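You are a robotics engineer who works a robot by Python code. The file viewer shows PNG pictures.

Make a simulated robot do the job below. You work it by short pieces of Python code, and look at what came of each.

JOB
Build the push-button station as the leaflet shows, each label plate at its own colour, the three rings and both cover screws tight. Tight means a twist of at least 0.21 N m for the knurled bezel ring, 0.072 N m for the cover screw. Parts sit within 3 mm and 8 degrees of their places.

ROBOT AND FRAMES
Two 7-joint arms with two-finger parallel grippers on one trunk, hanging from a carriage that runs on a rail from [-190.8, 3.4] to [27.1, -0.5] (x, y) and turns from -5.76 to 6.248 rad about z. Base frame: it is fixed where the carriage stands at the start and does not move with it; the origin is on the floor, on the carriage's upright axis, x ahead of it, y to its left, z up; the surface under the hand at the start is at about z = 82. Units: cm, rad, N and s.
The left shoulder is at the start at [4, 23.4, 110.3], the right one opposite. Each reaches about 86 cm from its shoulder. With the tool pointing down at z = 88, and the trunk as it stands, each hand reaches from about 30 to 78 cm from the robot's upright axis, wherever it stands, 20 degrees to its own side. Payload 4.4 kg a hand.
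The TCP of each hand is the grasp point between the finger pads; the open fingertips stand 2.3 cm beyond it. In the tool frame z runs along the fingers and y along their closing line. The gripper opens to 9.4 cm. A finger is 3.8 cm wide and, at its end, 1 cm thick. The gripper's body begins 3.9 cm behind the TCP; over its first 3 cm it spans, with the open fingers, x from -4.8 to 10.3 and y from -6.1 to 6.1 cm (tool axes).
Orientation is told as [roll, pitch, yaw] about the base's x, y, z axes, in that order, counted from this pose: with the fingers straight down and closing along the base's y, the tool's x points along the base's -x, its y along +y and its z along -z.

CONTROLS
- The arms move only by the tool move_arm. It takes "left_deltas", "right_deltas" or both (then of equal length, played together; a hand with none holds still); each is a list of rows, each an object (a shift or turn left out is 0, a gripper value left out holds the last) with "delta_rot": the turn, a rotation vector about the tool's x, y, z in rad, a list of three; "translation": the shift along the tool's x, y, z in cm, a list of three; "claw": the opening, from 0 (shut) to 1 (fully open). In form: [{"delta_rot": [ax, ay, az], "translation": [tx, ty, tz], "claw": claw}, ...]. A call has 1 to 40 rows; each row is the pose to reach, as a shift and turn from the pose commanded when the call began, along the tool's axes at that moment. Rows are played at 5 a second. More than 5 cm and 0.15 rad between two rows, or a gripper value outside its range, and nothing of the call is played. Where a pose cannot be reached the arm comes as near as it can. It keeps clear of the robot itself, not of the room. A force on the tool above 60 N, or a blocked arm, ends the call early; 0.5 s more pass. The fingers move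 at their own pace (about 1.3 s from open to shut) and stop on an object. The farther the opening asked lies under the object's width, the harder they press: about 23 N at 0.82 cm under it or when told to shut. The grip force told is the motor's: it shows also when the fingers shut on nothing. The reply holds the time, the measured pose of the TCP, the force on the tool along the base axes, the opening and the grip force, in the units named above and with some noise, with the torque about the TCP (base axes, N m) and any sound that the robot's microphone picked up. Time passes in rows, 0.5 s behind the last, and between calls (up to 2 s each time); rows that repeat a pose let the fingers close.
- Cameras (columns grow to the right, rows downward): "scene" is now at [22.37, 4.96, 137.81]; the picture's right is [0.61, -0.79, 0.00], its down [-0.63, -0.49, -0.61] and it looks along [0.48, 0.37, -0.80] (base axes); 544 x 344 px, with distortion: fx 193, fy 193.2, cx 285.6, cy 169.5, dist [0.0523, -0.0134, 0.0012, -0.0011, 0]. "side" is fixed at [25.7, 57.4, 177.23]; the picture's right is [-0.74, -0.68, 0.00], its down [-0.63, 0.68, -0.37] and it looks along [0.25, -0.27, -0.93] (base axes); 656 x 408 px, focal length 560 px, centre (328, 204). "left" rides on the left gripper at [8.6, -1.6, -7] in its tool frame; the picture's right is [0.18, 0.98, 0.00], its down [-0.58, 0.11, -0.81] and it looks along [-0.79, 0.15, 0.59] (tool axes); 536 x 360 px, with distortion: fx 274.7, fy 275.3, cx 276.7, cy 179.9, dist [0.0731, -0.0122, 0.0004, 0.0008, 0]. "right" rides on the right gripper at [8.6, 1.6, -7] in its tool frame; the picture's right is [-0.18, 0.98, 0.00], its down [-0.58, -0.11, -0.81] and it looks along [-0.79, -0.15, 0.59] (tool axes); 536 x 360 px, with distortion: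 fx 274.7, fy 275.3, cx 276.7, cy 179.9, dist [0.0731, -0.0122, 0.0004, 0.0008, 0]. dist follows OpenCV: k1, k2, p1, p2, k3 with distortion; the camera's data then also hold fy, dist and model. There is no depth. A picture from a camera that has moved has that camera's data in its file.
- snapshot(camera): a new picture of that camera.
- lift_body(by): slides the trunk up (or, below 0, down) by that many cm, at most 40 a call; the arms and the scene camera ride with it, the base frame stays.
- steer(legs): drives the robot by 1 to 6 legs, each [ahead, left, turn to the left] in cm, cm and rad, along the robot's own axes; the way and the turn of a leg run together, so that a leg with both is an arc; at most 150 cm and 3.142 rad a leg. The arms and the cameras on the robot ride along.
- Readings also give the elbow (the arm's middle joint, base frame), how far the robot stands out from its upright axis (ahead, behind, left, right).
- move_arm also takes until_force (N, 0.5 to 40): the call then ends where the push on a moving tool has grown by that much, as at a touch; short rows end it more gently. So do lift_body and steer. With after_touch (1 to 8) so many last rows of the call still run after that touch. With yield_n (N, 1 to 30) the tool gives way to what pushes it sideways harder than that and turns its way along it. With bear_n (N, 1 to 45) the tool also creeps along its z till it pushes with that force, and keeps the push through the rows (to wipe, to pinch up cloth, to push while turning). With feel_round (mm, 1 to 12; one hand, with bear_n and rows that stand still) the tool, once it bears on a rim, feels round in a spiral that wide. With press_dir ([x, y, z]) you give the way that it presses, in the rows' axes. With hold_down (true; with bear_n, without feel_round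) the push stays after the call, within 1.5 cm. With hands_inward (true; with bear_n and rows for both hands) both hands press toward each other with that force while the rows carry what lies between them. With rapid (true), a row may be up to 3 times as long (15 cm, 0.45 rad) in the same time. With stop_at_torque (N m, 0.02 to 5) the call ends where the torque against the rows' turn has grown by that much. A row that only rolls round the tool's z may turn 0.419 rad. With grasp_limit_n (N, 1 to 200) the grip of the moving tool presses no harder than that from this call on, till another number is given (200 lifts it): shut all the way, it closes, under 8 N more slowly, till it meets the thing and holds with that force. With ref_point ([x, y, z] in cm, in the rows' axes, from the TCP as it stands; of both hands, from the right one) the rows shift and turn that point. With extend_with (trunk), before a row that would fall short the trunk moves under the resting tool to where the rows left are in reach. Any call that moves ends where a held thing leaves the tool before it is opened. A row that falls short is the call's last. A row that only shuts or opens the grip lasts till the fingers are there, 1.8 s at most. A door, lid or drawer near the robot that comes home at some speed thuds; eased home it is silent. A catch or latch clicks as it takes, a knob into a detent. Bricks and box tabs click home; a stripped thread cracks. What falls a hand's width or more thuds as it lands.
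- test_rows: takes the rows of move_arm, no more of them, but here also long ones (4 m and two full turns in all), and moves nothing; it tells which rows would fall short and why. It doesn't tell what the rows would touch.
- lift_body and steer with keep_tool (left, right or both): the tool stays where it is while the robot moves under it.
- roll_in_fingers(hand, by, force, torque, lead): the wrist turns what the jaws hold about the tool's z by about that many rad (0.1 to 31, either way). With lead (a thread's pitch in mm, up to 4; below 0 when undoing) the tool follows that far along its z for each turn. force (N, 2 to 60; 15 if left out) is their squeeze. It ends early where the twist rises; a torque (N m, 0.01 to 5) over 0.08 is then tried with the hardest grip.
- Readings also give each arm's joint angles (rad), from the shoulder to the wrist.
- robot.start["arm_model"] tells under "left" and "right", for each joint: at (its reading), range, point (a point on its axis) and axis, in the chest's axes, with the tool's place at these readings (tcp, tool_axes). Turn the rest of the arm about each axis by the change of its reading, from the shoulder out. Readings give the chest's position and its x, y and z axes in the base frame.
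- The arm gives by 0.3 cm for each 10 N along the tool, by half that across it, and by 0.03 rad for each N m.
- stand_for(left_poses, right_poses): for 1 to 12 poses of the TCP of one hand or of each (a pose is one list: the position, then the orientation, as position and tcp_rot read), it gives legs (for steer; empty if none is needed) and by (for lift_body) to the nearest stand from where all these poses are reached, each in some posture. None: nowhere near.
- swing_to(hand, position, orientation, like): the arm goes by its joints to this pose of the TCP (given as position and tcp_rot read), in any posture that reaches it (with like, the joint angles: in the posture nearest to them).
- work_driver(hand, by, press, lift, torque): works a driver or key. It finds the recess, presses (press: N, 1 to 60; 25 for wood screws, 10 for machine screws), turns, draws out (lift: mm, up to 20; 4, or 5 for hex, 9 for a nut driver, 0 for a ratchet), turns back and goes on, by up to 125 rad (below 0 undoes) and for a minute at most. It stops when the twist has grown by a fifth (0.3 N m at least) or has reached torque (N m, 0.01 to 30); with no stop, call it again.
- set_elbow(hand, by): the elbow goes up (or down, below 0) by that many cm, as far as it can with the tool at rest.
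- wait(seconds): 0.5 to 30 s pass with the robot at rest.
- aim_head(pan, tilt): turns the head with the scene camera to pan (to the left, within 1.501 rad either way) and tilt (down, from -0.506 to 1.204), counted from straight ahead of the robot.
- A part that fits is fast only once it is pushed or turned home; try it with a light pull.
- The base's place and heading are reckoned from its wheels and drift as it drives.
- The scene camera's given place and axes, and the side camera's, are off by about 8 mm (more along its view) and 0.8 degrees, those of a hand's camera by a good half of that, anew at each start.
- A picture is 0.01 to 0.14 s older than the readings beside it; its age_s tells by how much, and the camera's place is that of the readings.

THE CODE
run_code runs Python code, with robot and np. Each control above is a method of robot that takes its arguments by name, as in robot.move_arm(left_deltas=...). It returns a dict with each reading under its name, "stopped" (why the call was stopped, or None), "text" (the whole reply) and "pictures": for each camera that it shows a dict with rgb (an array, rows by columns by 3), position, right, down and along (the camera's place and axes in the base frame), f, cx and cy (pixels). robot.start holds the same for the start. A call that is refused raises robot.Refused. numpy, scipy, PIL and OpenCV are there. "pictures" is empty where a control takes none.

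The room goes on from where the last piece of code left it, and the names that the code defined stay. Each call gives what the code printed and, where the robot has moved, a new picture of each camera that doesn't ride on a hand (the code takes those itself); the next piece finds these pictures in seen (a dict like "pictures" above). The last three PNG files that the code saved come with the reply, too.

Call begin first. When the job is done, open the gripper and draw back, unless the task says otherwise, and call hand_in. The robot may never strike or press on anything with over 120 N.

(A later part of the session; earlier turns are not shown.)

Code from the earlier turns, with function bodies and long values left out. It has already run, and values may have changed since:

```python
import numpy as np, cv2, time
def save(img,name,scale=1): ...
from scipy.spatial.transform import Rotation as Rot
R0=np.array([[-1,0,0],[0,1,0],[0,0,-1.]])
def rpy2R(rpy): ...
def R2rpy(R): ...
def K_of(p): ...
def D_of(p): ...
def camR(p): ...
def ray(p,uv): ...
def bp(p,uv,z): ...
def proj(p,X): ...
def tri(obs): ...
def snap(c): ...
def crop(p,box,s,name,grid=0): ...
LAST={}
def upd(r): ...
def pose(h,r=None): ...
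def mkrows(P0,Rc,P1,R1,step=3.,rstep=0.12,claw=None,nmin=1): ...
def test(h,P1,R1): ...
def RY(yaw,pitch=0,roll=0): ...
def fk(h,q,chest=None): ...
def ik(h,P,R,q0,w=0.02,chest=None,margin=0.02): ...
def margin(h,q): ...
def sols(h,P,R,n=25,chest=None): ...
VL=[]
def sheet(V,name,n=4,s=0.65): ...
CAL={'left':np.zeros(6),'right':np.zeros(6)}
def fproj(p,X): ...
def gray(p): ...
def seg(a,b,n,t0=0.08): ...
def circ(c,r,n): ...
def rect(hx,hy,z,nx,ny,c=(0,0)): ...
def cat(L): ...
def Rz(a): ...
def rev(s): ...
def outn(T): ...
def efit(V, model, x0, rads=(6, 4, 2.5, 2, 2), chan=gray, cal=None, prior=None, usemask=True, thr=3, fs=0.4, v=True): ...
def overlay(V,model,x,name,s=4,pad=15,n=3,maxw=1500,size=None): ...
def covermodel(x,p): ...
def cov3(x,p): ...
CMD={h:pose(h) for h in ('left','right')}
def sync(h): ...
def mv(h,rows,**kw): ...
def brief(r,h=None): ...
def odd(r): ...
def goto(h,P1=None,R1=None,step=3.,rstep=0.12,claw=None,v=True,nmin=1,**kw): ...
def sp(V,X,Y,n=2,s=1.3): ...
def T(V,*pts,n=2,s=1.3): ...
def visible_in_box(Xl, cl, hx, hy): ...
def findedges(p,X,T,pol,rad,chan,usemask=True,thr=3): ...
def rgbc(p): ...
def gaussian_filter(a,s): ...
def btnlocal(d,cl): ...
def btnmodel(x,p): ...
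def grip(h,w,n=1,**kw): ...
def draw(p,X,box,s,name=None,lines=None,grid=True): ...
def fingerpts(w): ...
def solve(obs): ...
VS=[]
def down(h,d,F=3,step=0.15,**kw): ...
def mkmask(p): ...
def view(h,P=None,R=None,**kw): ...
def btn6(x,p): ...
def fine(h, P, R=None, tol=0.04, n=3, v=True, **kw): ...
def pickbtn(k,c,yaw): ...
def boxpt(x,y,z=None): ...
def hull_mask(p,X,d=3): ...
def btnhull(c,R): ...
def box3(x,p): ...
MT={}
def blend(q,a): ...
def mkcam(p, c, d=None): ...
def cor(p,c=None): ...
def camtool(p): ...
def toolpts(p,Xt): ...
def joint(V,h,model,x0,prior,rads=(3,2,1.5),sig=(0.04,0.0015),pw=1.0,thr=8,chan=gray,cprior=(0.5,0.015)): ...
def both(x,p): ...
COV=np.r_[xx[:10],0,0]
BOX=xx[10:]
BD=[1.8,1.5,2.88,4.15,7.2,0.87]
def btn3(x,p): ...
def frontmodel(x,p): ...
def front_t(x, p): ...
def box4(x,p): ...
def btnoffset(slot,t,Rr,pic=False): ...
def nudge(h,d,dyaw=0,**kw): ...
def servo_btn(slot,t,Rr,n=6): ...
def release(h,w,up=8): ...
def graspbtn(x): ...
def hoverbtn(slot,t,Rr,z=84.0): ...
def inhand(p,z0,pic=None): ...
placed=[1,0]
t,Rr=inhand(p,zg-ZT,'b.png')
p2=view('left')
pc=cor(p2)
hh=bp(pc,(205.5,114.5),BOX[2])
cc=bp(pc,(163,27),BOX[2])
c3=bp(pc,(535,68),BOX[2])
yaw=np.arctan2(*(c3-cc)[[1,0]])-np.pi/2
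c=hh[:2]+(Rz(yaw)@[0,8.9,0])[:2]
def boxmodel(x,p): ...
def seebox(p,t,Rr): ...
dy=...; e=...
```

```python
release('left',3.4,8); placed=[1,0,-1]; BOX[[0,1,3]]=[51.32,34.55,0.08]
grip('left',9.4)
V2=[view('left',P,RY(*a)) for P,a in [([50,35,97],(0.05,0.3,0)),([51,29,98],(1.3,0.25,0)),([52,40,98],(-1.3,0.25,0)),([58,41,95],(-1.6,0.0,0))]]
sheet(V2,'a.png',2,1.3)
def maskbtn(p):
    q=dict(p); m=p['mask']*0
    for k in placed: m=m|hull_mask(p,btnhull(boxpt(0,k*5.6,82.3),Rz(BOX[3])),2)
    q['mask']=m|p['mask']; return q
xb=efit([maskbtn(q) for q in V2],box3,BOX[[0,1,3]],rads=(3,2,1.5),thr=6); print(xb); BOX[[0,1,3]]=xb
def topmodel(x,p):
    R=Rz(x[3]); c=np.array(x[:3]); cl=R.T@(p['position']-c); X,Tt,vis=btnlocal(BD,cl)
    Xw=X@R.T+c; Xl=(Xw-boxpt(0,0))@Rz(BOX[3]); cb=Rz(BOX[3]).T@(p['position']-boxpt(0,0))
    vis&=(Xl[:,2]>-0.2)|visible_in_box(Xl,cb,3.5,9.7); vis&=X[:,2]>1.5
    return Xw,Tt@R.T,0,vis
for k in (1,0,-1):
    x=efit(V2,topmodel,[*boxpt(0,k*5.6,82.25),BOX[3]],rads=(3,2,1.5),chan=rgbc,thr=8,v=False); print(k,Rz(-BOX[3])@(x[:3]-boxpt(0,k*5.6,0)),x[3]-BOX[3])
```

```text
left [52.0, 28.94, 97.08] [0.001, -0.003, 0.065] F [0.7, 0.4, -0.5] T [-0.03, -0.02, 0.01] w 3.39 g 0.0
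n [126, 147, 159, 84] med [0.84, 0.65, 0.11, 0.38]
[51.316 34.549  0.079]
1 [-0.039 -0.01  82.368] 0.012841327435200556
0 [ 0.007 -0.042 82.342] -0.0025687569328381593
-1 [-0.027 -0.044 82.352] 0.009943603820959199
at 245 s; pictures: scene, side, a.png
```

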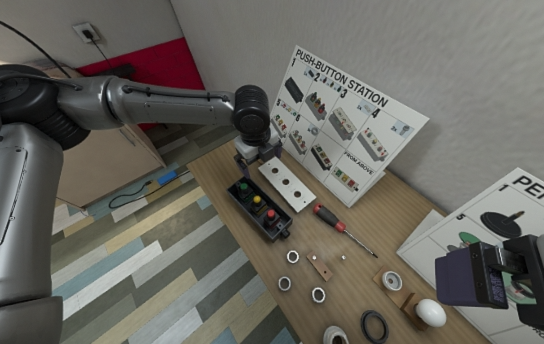

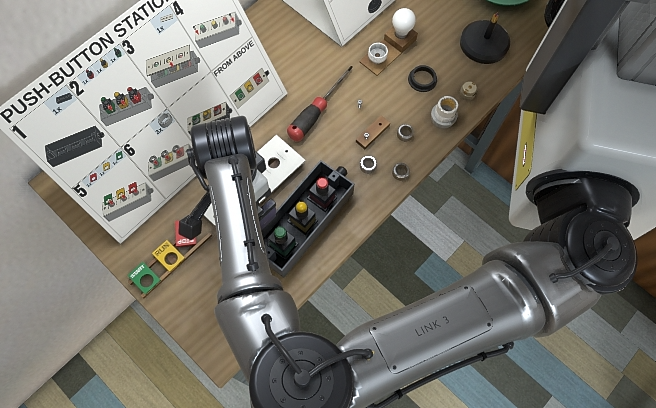

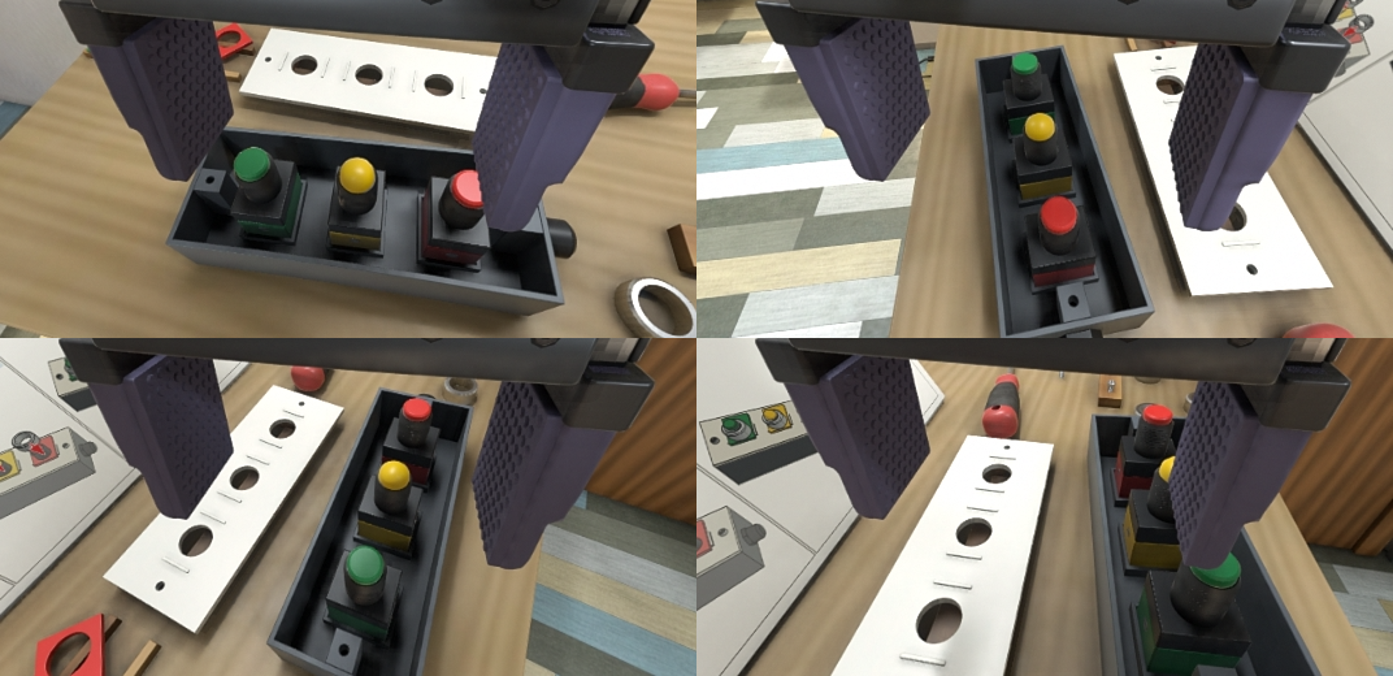

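```python
goto('left',[57,53,97],RY(-0.9,-0.2),v=False)
pa=view('left',[58,50.5,87.5],RY(-0.9,-0.3))
def covpt(x,y,z=0): return Rz(COV[3])@np.array([x,y,z])+COV[:3]
X=[covpt(a,b,z) for a in (-3.8,3.8) for b in (-10,10) for z in (0,-0.4,-1,-2)]
draw(pa,X,(120,60,420,240),4.5,'a.png')
goto('left',[58,50.5,96],RY(-1.2,0),v=False)
# rectified top view of the cover
def rectify(p,c,yaw,hx,hy,s=40):
    pc=cor(p); xs=np.arange(hx,-hx,-1/s); ys=np.arange(hy,-hy,-1/s); G=np.stack(np.meshgrid(xs,ys,indexing='ij'),-1)
    X=np.concatenate([G,np.zeros(G.shape[:2]+(1,))],-1)@Rz(yaw).T+c; uv=fproj(pc,X).astype(np.float32)
    return cv2.remap(p['rgb'],uv[...,0],uv[...,1],cv2.INTER_CUBIC)
save(np.vstack([rectify(q,COV[:3],COV[3],4.2,10.5,50) for q in (V2[3],VL[12])]),'b.png')
```

```text
at 250 s; pictures: scene, side, a.png, b.png
```

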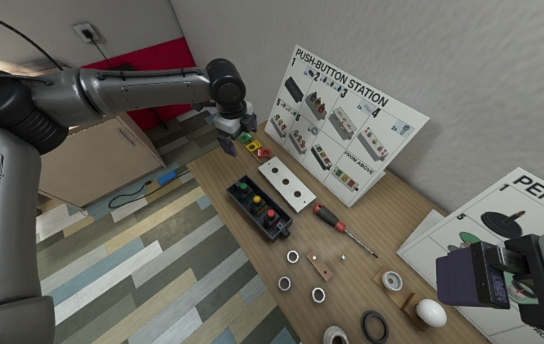

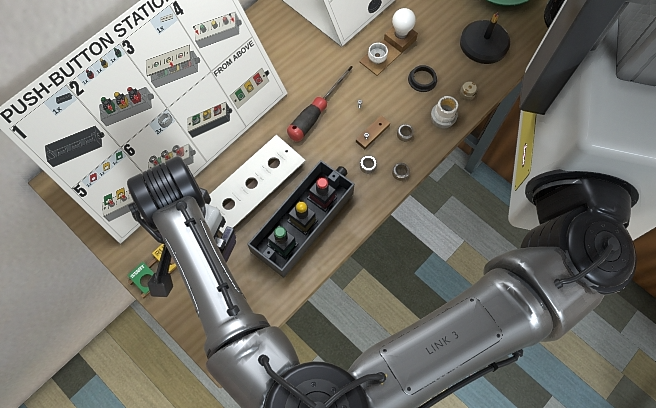

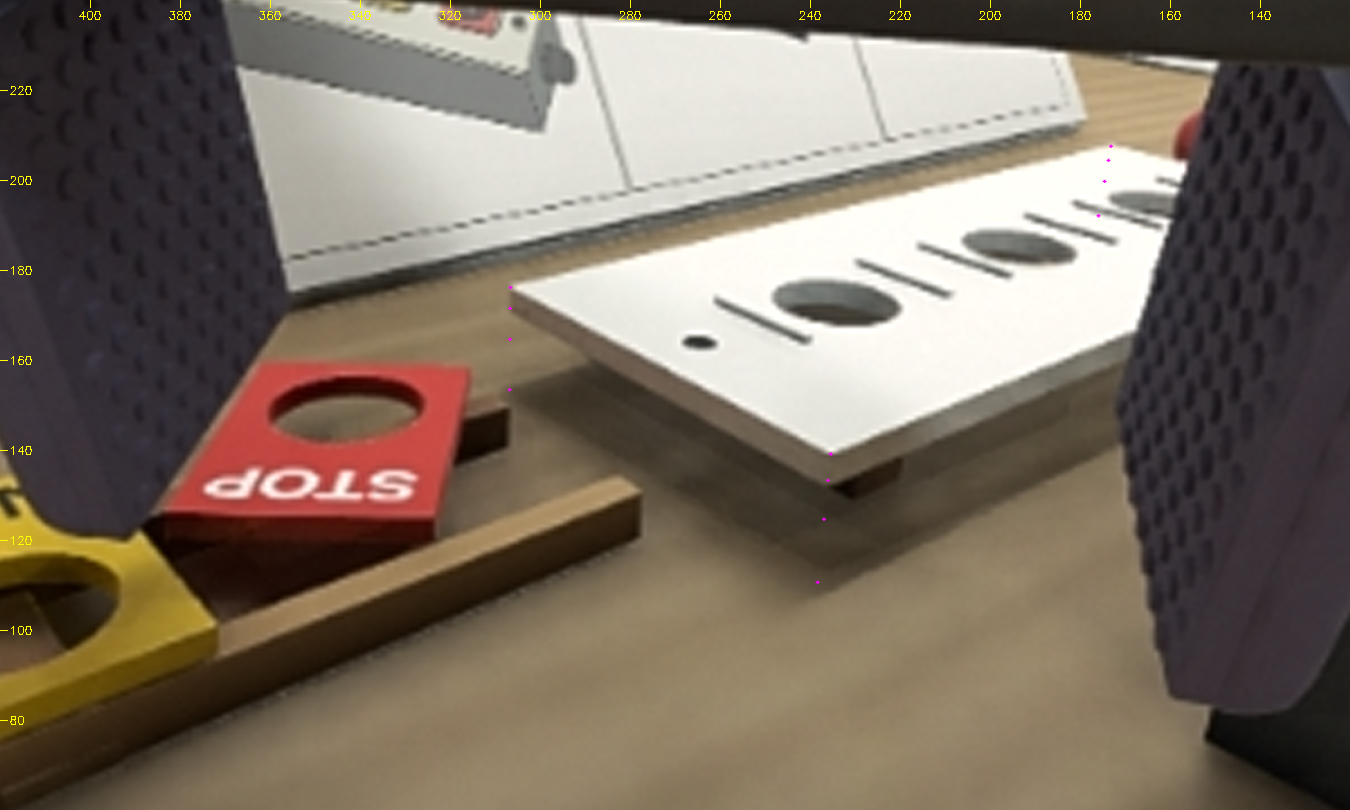

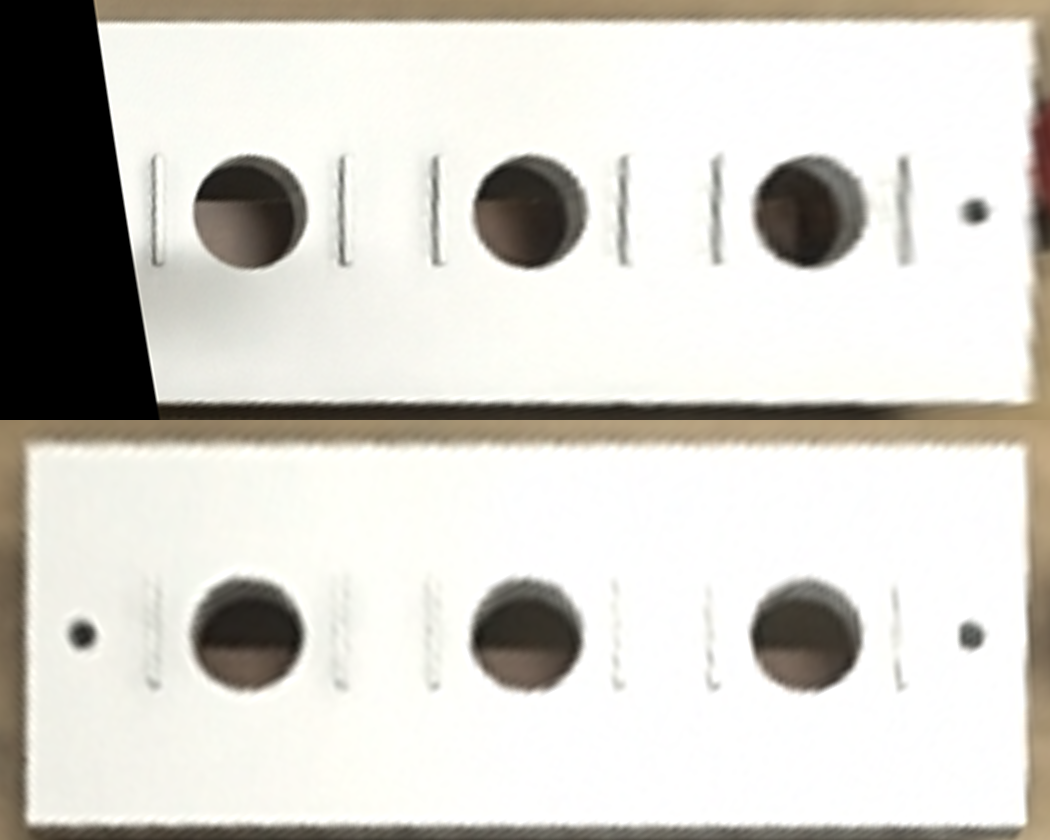

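```python
def cov4(x,p): return covermodel(np.r_[x[0],x[1],x[3],x[2],COV[4:]],p)
Rg=RY(COV[3]-np.pi/2)
p=view('left',[COV[0],COV[1],90],Rg)
x=efit([p],cov4,[COV[0],COV[1],COV[3],COV[2]],rads=(4,2,1.5),thr=12); print(x)
P=np.array([COV[0],COV[1],85.4])
r=goto('left',P,Rg,step=0.7,until_force=4); fine('left',P,Rg,n=2)
p=view('left'); x=efit([p],cov4,[COV[0],COV[1],COV[3],COV[2]],rads=(4,2,1.5),thr=12); Pm,Rm=cor(p)['tb']; print(x,Rm.T@(x[[0,1,3]]-Pm))
save(np.rot90(p['rgb'],2)[100:],'a.png',2)
```

```text
n [104] med [0.12]
[62.813 35.802 -0.02  83.828]
left [62.75, 35.87, 85.21] [-0.001, 0.004, -1.59] F [-0.5, 0.2, -0.4] T [0.0, 0.0, 0.01] w 9.41 g 0.0
left [62.84, 35.78, 85.42] [-0.007, -0.003, -1.592] F [0.7, -0.6, 0.2] T [-0.02, 0.01, 0.01] w 9.41 g 0.1
n [96] med [0.16]
[62.777 35.815 -0.02  83.82 ] [0.016 0.037 1.594]
at 255 s; pictures: scene, side, a.png
```

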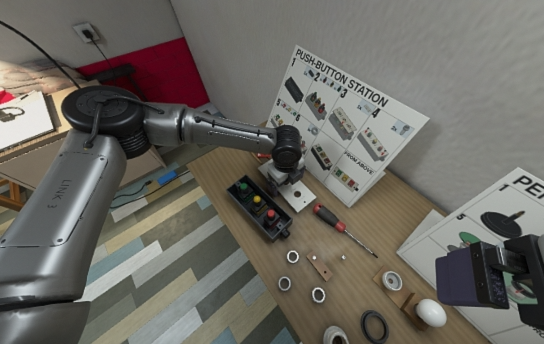

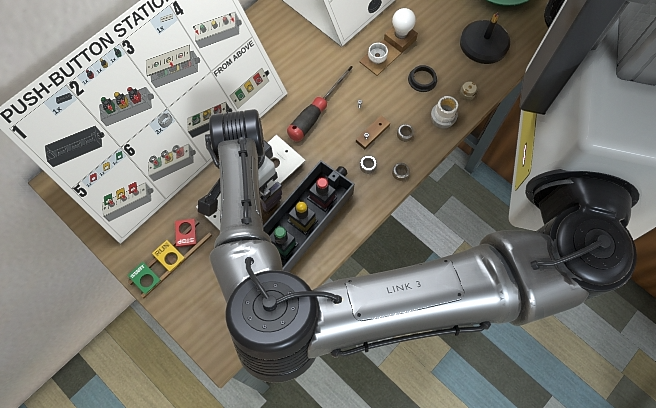

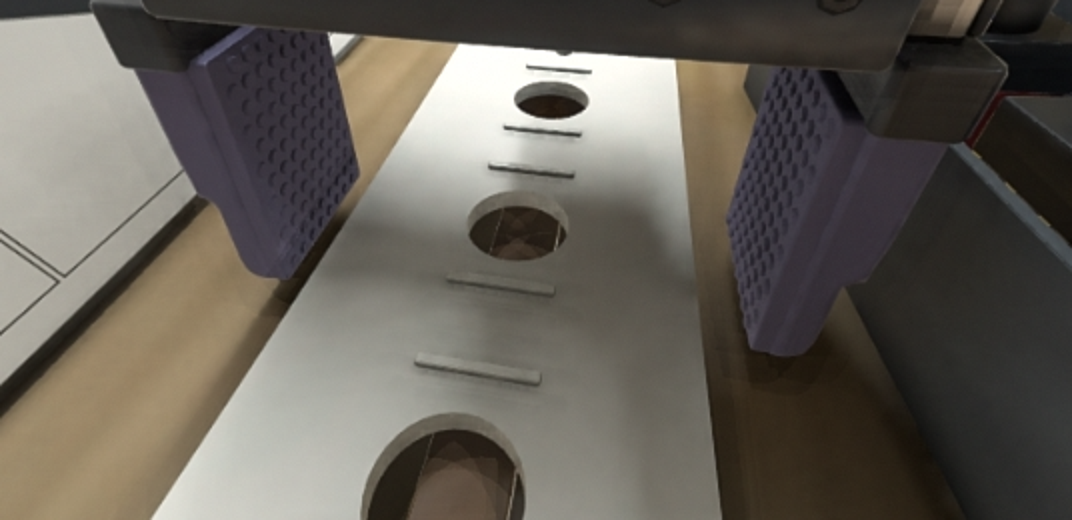

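```python
r=grip('left',0); brief(r,'left')
nudge('left',[0,0,0.6],step=0.2); nudge('left',[0,0,8.5],step=1.5); brief(LAST,'left')
p=view('left')
def covt(x,p):
    X,Tt=cat([rect(3.81,10,0,12,60)]+[rev(circ([0,k*5.6,0],1.125,30)) for k in (-1,0,1)])
    R=R0@Rot.from_euler('xyz',[x[4],x[5],x[3]]).as_matrix()@Rz(np.pi/2)
    return X@R.T+x[:3],Tt@R.T,1,np.ones(len(X),bool)
xc=efit([camtool(p)],covt,[0,0,1.6,0,0,0],rads=(5,3,2,1.5),thr=10); print(xc)
draw(p,toolpts(p,covt(xc,p)[0]),(120,0,440,250),3.5,'a.png');
```

```text
left [62.79, 35.82, 85.42] [-0.007, -0.005, -1.589] F [-0.7, -1.1, 0.3] T [0.07, 0.0, 0.04] w 7.54 g 22.6
left [62.89, 35.94, 94.37] [-0.007, -0.005, -1.589] F [0.6, -0.3, -0.4] T [-0.01, 0.01, 0.03] w 7.54 g 23.6
n [96] med [0.08]
[ 0.022 -0.019  1.591 -0.004 -0.     0.002]
at 260 s; pictures: scene, side, a.png
```

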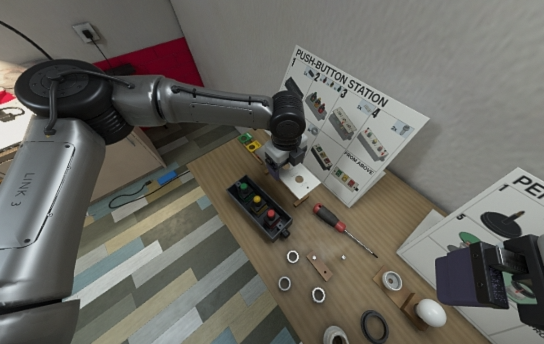

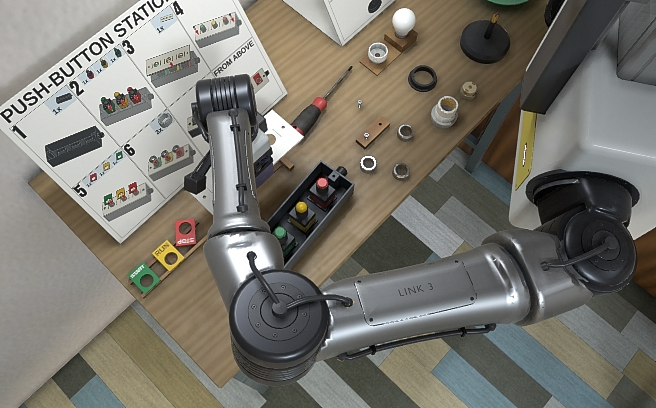

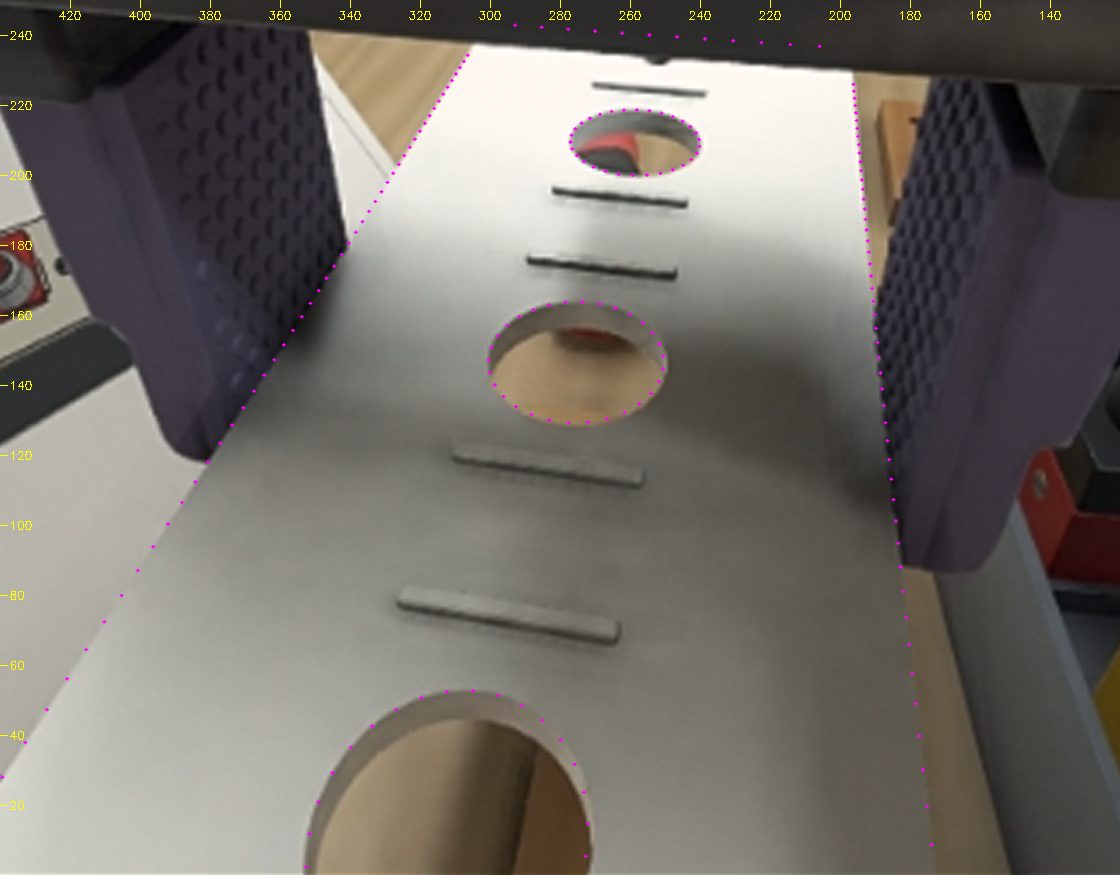

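```python
Rg=RY(BOX[3]-np.pi/2-0.002); P=np.array([BOX[0]-0.02,BOX[1]-0.03,0])-Rg@np.array([xc[0],xc[1],0])
goto('left',P+[0,0,94.4],Rg,step=2,v=False); goto('left',P+[0,0,92.2],Rg,step=0.7,v=False); fine('left',P+[0,0,92.1],Rg)
r=goto('left',CMD['left'][0]-[0,0,0.85],step=0.1,until_force=2.5)
p=view('left')
Xc=np.vstack([circ(boxpt(0,k*5.6,89.55),0.87,24)[0] for k in (-1,1)]+[circ(boxpt(0,0,89.1),0.9,24)[0]])
draw(p,np.vstack([Xc]),(200,0,400,240),5,'a.png');
```

```text
left [51.43, 34.37, 91.97] [-0.003, 0.0, -1.493] F [-1.5, 0.2, -1.1] T [-0.01, 0.0, -0.03] w 7.54 g 23.0
left [51.41, 34.24, 91.23] [-0.003, 0.0, -1.493] F [-0.1, -0.3, -0.7] T [-0.03, 0.0, -0.03] w 7.54 g 23.2
at 267 s; pictures: scene, side, a.png
```

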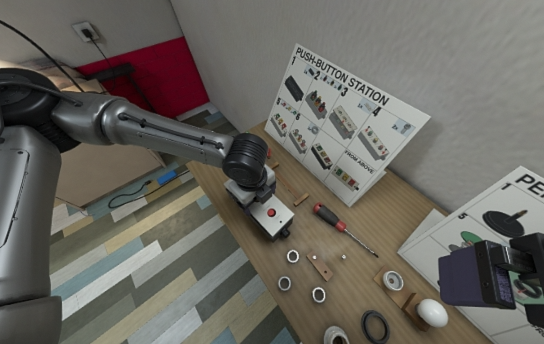

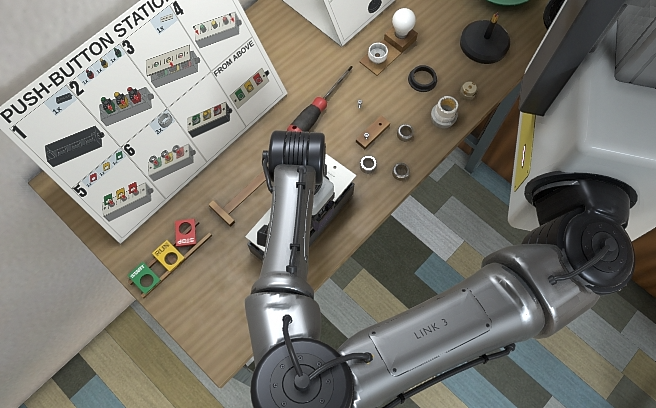

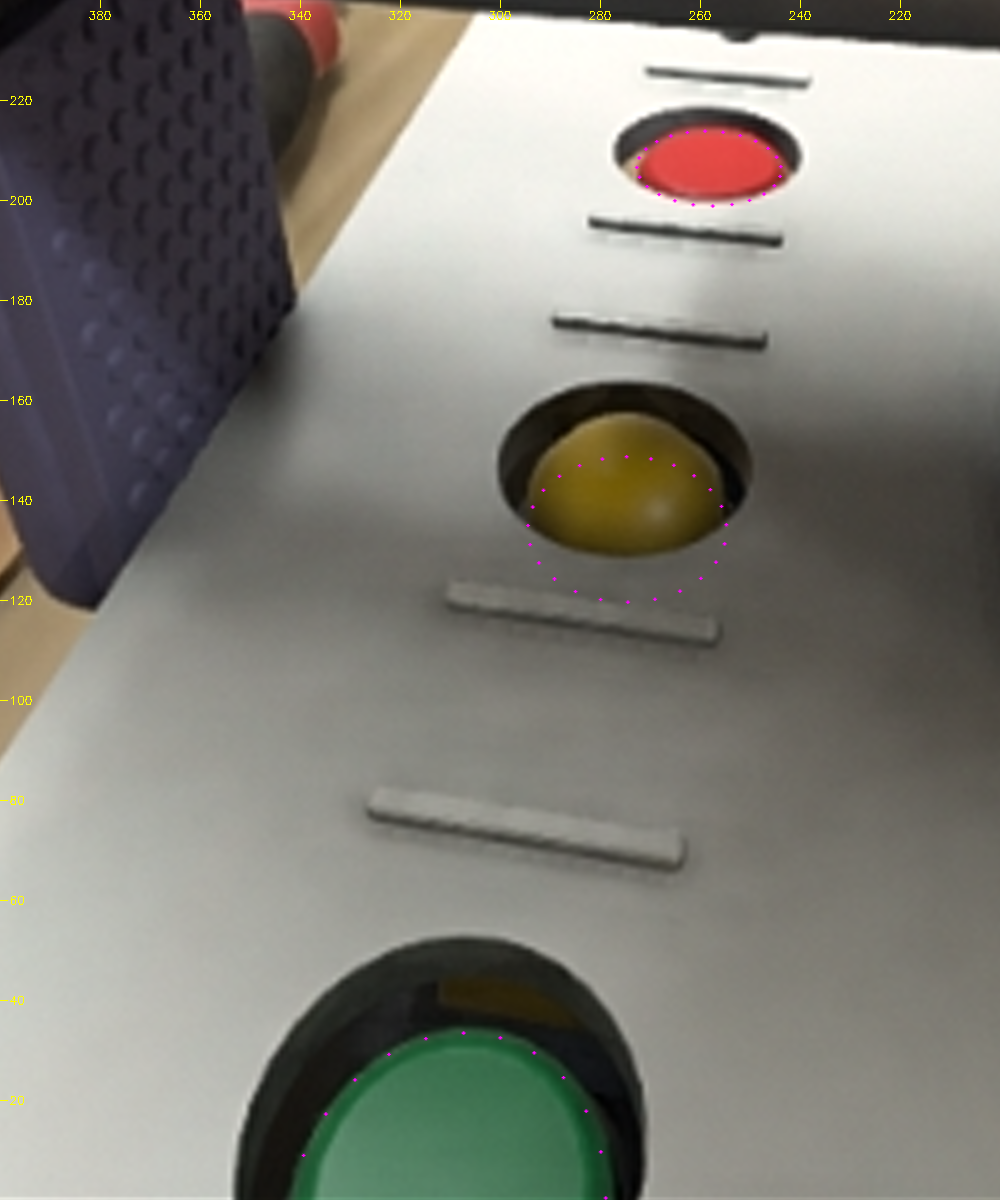

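```python
def capsmodel(x,p):
    # tool frame: dx,dy,z,yaw,r ; far halves of green and red caps, outline sides
    X,Tt=cat([circ([k*5.6,0,0],x[4],40) for k in (-1,1)])
    R=R0@Rz(x[3]); X=X@R.T+x[:3]; Tt=Tt@R.T
    n=np.cross(Tt,R@[0,0,1]); d=p['position']-X; vis=(d*n).sum(1)<0
    # seen through the hole
    tt=(xc[2]-X[:,2])/d[:,2]; Q=X+tt[:,None]*d; hc=np.c_[xc[0]+5.6*np.sign(X[:,0]),np.full(len(X),xc[1])]
    vis&=(np.linalg.norm(Q[:,:2]-hc,axis=1)<1.0)|(X[:,2]<xc[2])
    return X,Tt,0,vis
def chroma(p):
    a=p['rgb'].astype(float); return a-a.mean(2,keepdims=True)
def capoffset(pic=False):
    p=view('left'); Pm,Rm=cor(p)['tb']; c=Rm.T@(boxpt(0,0,89.5)-Pm)
    x=efit([camtool(p)],capsmodel,[*c,0,0.9],rads=(4,3,2,2),chan=chroma,thr=3,prior=[.3,.3,.1,.03,.01])
    e=Rm@np.array([x[0]-xc[0],x[1]-xc[1],0]); print('odometry',c,'seen',x,'move',e[:2],'dyaw',round(x[3]-xc[3],3))
    if pic:
        X,_,_,vis=capsmodel(x,camtool(p)); draw(p,toolpts(p,X[vis]),(220,0,380,230),4,'a.png')
    return e,x[3]-xc[3]
e,dy=capoffset()
if np.abs(e).max()<0.35:
    nudge('left',[e[0],e[1],0],np.clip(dy,-0.02,0.02),step=0.3); e,dy=capoffset(True)
```

```text
n [39] med [0.15]
odometry [ 0.304 -0.111  1.704] seen [ 0.326 -0.151  1.614 -0.002  0.883] move [-0.155  0.293] dyaw 0.002
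n [42] med [0.15]
odometry [ 0.004 -0.041  1.779] seen [ 0.059 -0.073  1.578 -0.001  0.878] move [-0.057  0.033] dyaw 0.003
at 269 s; pictures: scene, side, a.png
```

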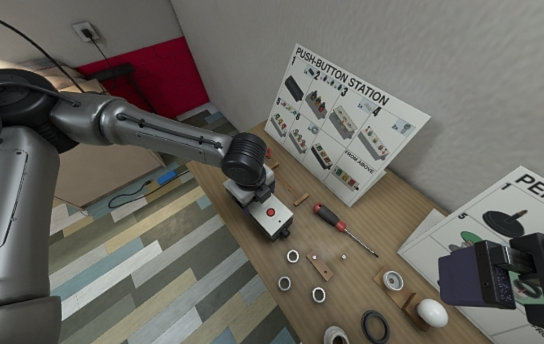

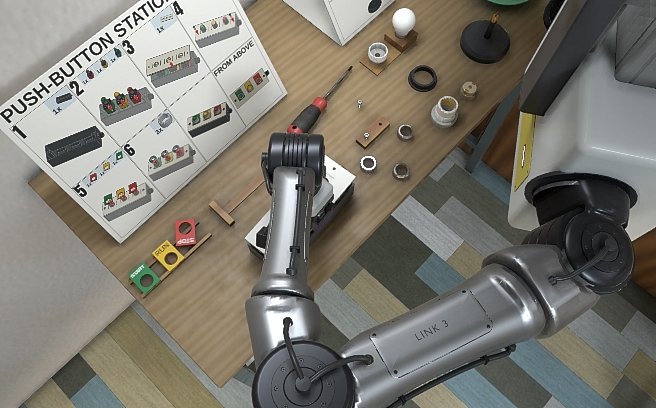

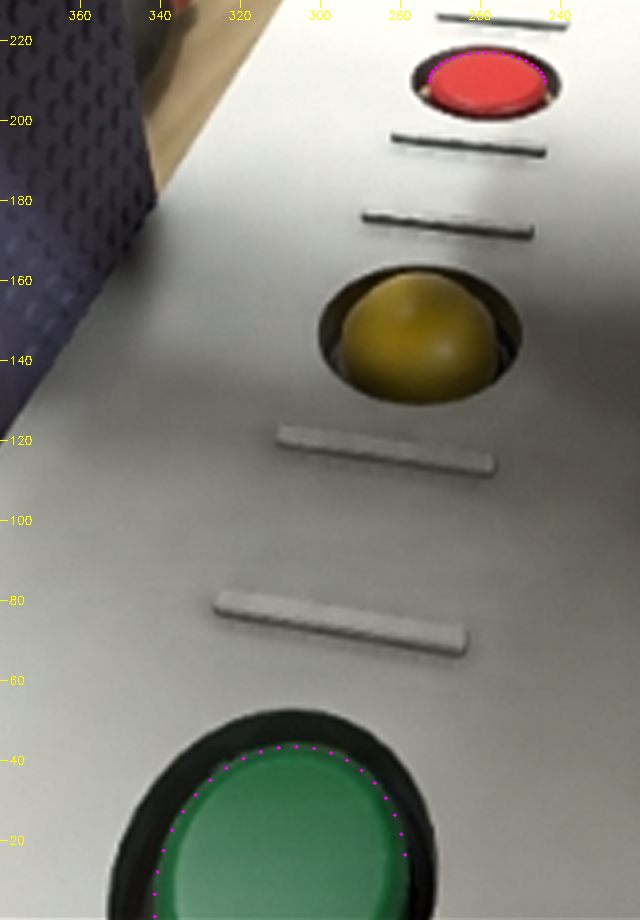

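```python
nudge('left',[e[0],e[1],0],0.002,step=0.3)
r=goto('left',CMD['left'][0]-[0,0,2.9],step=0.1,until_force=4)
p=view('left'); save(np.rot90(p['rgb'],2)[100:],'a.png',2)
```

```text
left [51.41, 34.55, 88.93] [0.0, -0.001, -1.493] F [0.2, 0.0, 0.0] T [-0.01, -0.02, -0.01] w 7.54 g 23.3
  stopped: stopped in row 27 (left hand): the force on the tool changed by as much as was asked; the commanded pose now lies on the row's line, as far along as the tool got | []
at 276 s; pictures: scene, side, a.png
```

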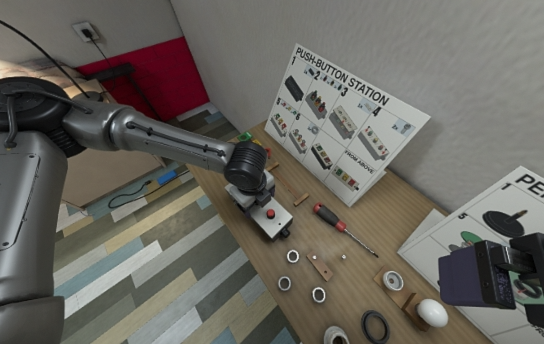

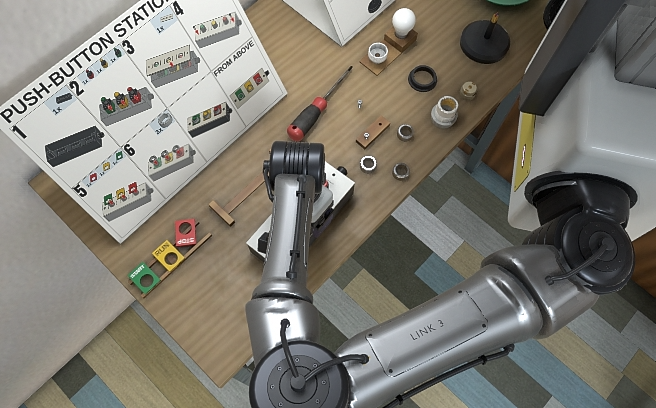

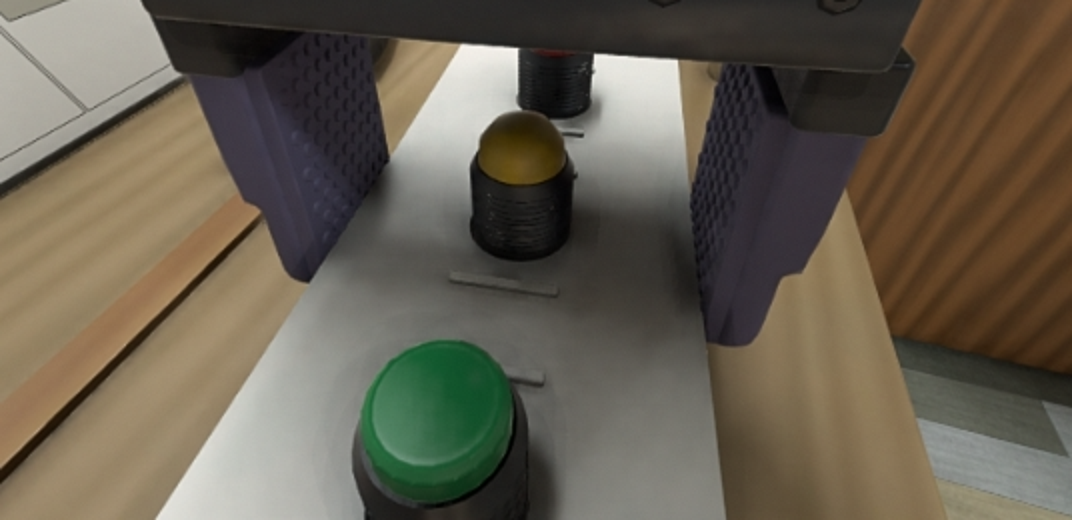

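```python
nudge('left',[0,0,0.04]); r=grip('left',8.2,3); brief(r,'left')
release('left',9.4,8)
V3=[view('left',P,RY(*a)) for P,a in [([51.5,44,95],(-1.5,0.25,0)),([50,35,97],(0.05,0.3,0)),([52,26,95],(1.5,0.25,0))]]
def neckmask(p):
    q=dict(p); m=p['mask']*1
    for k in (-1,0,1): m=m|hull_mask(p,np.vstack([circ(boxpt(0,k*5.6,z),1.15,12)[0] for z in (86.9,89.7)]),2)
    q['mask']=m; return q
x=efit([neckmask(q) for q in V3],cov4,[BOX[0],BOX[1],BOX[3],86.93],rads=(4,2,1.5),thr=12); print(x)
sheet(V3,'a.png',2,1.3)
```

```text
left [51.2, 34.62, 89.07] [0.0, -0.001, -1.493] F [0.2, 0.5, -0.4] T [0.02, -0.03, -0.01] w 8.23 g 0.0
left [51.17, 34.68, 97.0] [0.0, -0.001, -1.493] F [0.3, 0.5, -0.3] T [0.01, 0.03, -0.05] w 9.41 g 0.1
n [64, 49, 63] med [0.21, 0.15, 0.24]
[51.301 34.693  0.075 86.881]
at 288 s; pictures: scene, side, a.png
```

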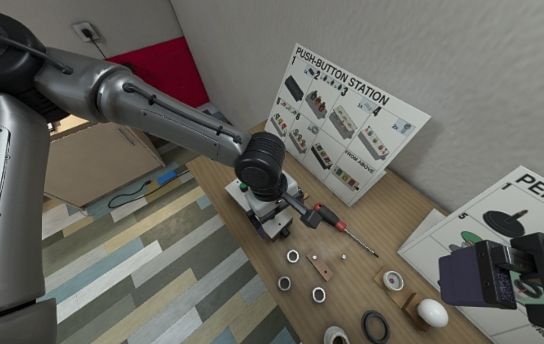

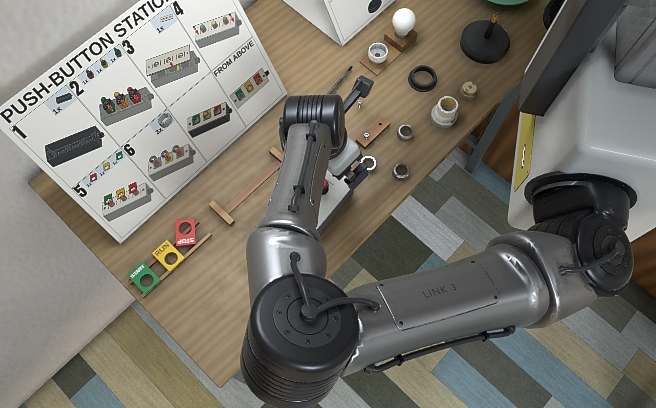

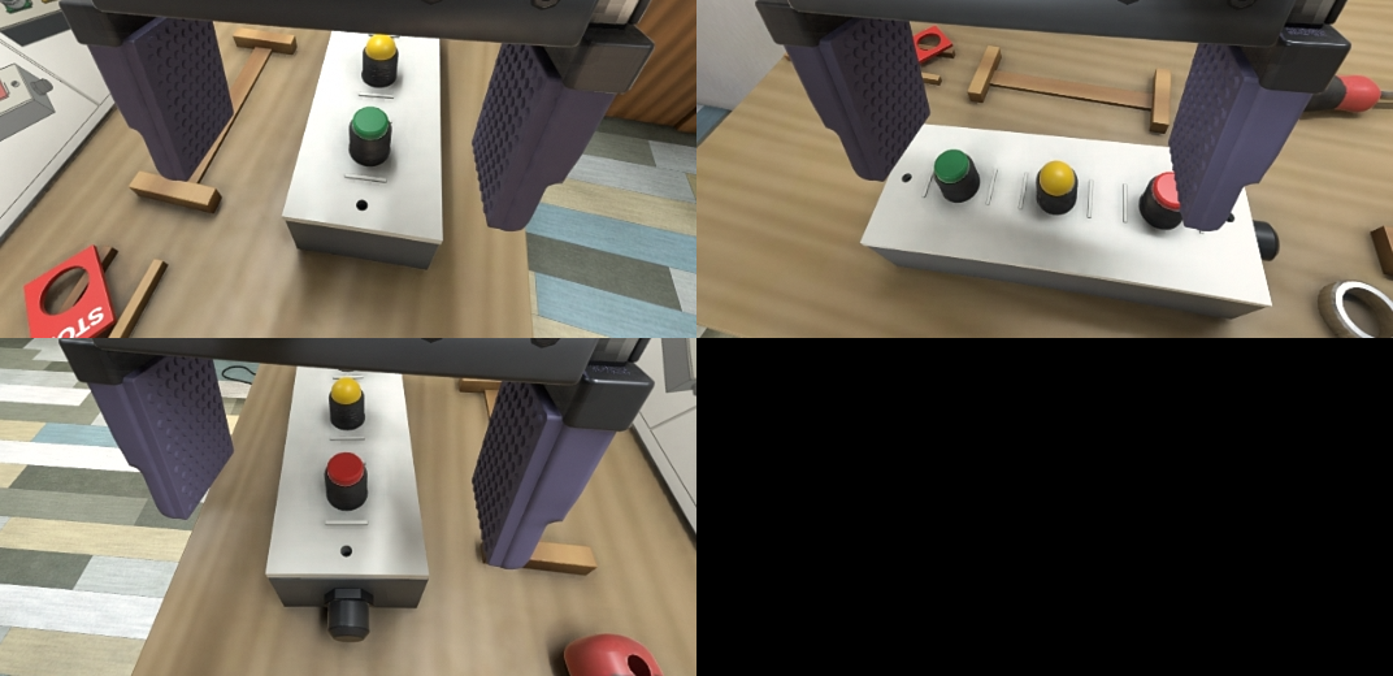

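```python
COV[[0,1,3,2]]=[51.30,34.69,0.075,86.9]
def camover(h,X,yaw,pitch,height):
    R=RY(yaw,pitch); return np.array(X,float)+[0,0,height]-R@(MT[h]+CAL[h][:3]),R
ims=[]
for k,yaw in ((-1,-1.5),(1,1.5)):
    X=covpt(0,k*8.9)
    P,R=camover('left',X,yaw,0.5,15.5)
    goto('left',P+[0,0,5],R,v=False); p=view('left',P,R); uv=fproj(cor(p),X)
    q=dict(p); q['rgb']=(255*(p['rgb']/255.)**0.5).astype(np.uint8)
    ims.append(draw(q,circ(X,0.25,8)[0],(uv[0]-25,uv[1]-25,uv[0]+25,uv[1]+25),12)); print(cor(p)['position']-X)
    nudge('left',[0,0,5])
save(np.hstack([im[:599,:599] for im in ims]),'a.png')
print('screw in holder',T(VS,(462,172),(1045,156),(392,579),(1020,625)))
print('empty hole',T(VS,(1069,118),(465,599)))
print('lying head',T(VS,(465,95),(1003,83),(1177,662)),'tip',T(VS,(461,111),(1006,99),(468,516)))
```

```text
[ 0.189  0.096 15.554]
[-0.086 -0.029 15.639]
screw in holder (array([53.86 , 14.556, 83.981]), 0.6)
empty hole (array([53.754, 10.663, 83.335]), 0.9)
lying head (array([59.688,  9.728, 83.692]), 0.4) tip (array([59.485,  9.872, 81.983]), 0.7)
at 304 s; pictures: scene, side, a.png
```

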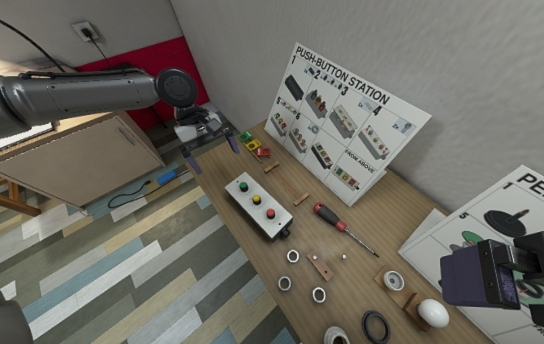

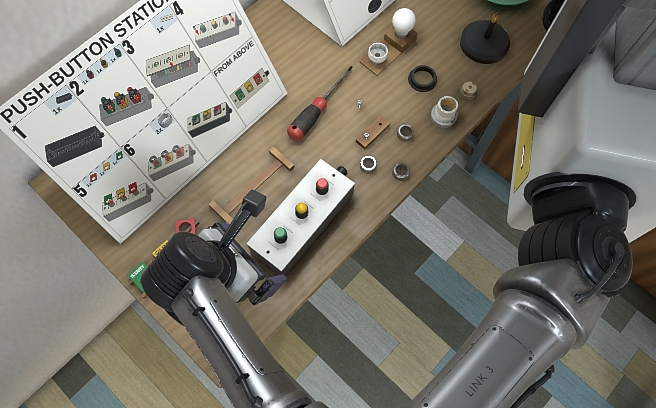

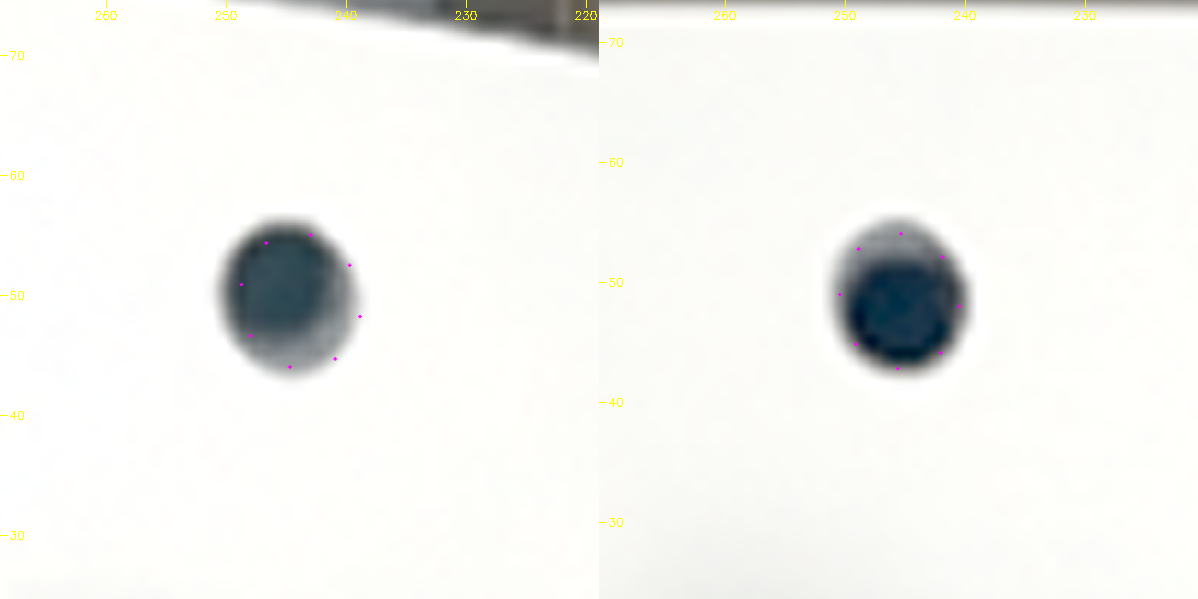

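```python
Rg=RY(BOX[3]-np.pi/2)
goto('left',boxpt(0,13.2,97),Rg,claw=0.08,v=False)
r=goto('left',boxpt(0,13.0,87.7),Rg,step=1,until_force=4); fine('left',boxpt(0,12.6,87.7),Rg,n=2)
p=view('left'); 
r=goto('left',CMD['left'][0]+Rz(BOX[3])@[0,-0.85,0],step=0.06,until_force=6)
print((pose('left')[0]-boxpt(0,0))@Rz(BOX[3]))
p2=view('left')
save(np.vstack([np.rot90(q['rgb'],2)[110:300] for q in (p,p2)]),'a.png',2)
nudge('left',Rz(BOX[3])@[0,1,0],step=0.4); nudge('left',[0,0,9])
```

```text
left [50.33, 47.4, 87.81] [0.006, 0.001, -1.49] F [0.7, 0.0, 0.9] T [0.02, -0.02, 0.04] w 0.79 g 0.1
left [50.33, 47.08, 87.74] [0.005, 0.001, -1.491] F [-0.2, 0.4, -0.3] T [0.0, -0.01, -0.02] w 0.79 g 0.1
left [50.43, 46.36, 87.82] [0.0, -0.001, -1.489] F [0.7, 1.1, -0.6] T [0.01, -0.03, -0.03] w 0.79 g 0.0
[ 0.046 11.844  1.289]
at 321 s; pictures: scene, side, a.png
```

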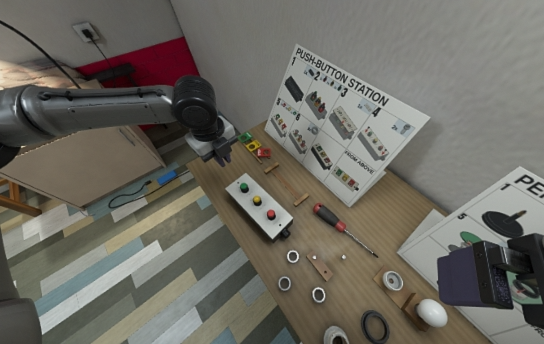

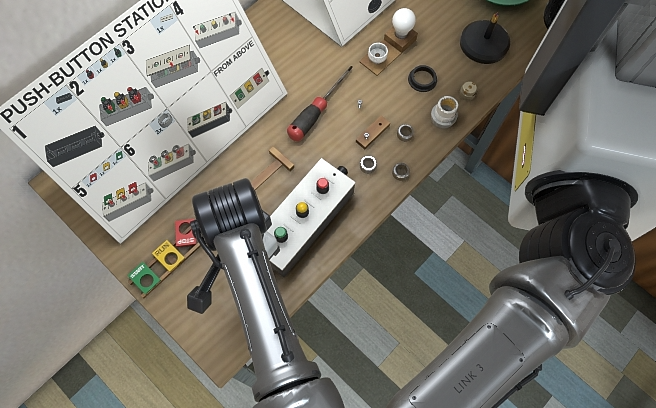

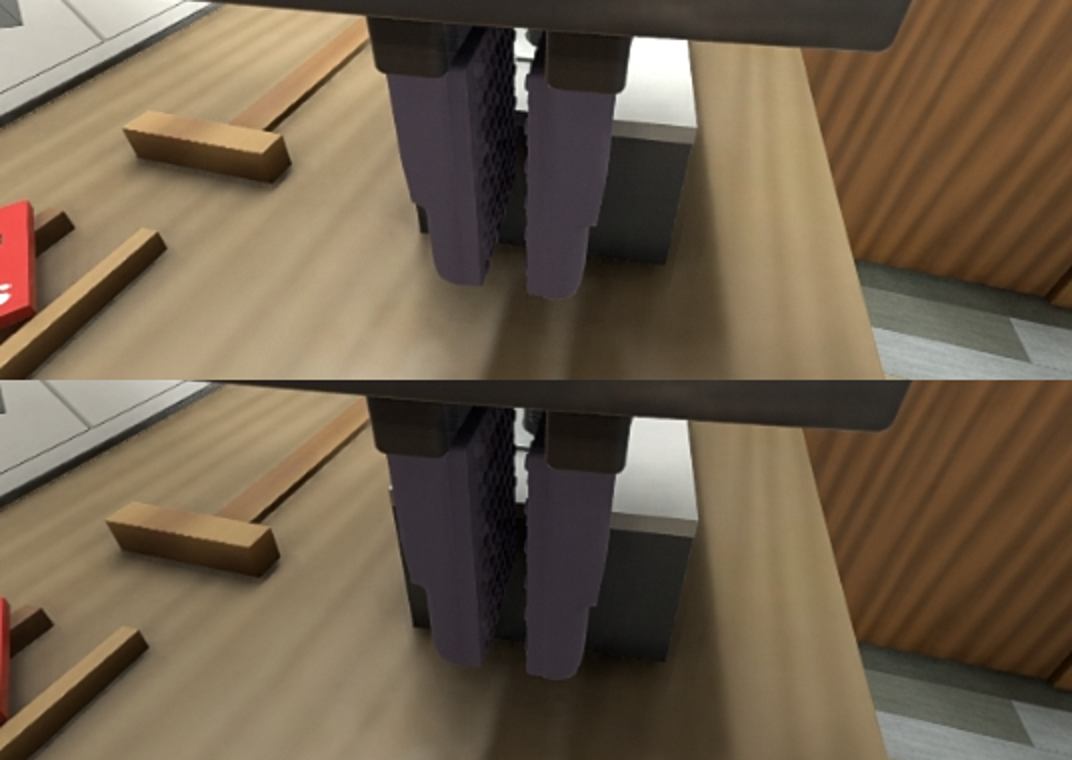

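```python
goto('left',boxpt(0,-7.3,97),Rg,claw=1,v=False)
r=goto('left',boxpt(0,-7.3,87.9),Rg,step=1,until_force=4,v=False); fine('left',boxpt(0,-7.3,87.9),Rg,n=2)
r=grip('left',0); brief(r,'left')
release('left',9.4,9)
def lookholes(name='a.png'):
    ims=[];V=[]
    for k,yaw in ((-1,-1.5),(1,1.5)):
        X=covpt(0,k*8.9)
        P,R=camover('left',X,yaw,0.5,15.5)
        goto('left',P+[0,0,5],R,v=False); p=view('left',P,R); uv=fproj(cor(p),X); V.append(p)
        q=dict(p); q['rgb']=(255*(p['rgb']/255.)**0.5).astype(np.uint8)
        ims.append(draw(q,circ(X,0.25,8)[0],(uv[0]-18,uv[1]-18,uv[0]+18,uv[1]+18),12))
        nudge('left',[0,0,5])
    save(np.hstack([im[:430,:430] for im in ims]),name); return V
Vh=lookholes()
```

```text
left [51.94, 27.22, 87.78] [-0.001, 0.001, -1.486] F [0.2, 0.0, -0.2] T [-0.01, 0.01, 0.02] w 9.34 g 0.1
left [51.94, 27.22, 87.8] [0.001, 0.001, -1.487] F [0.0, 0.0, 0.2] T [-0.07, -0.16, -0.08] w 7.57 g 23.0
left [51.82, 27.44, 96.7] [0.001, 0.001, -1.487] F [-0.5, -0.1, 0.4] T [0.0, -0.01, -0.01] w 9.38 g 0.1
at 343 s; pictures: scene, side, a.png
```

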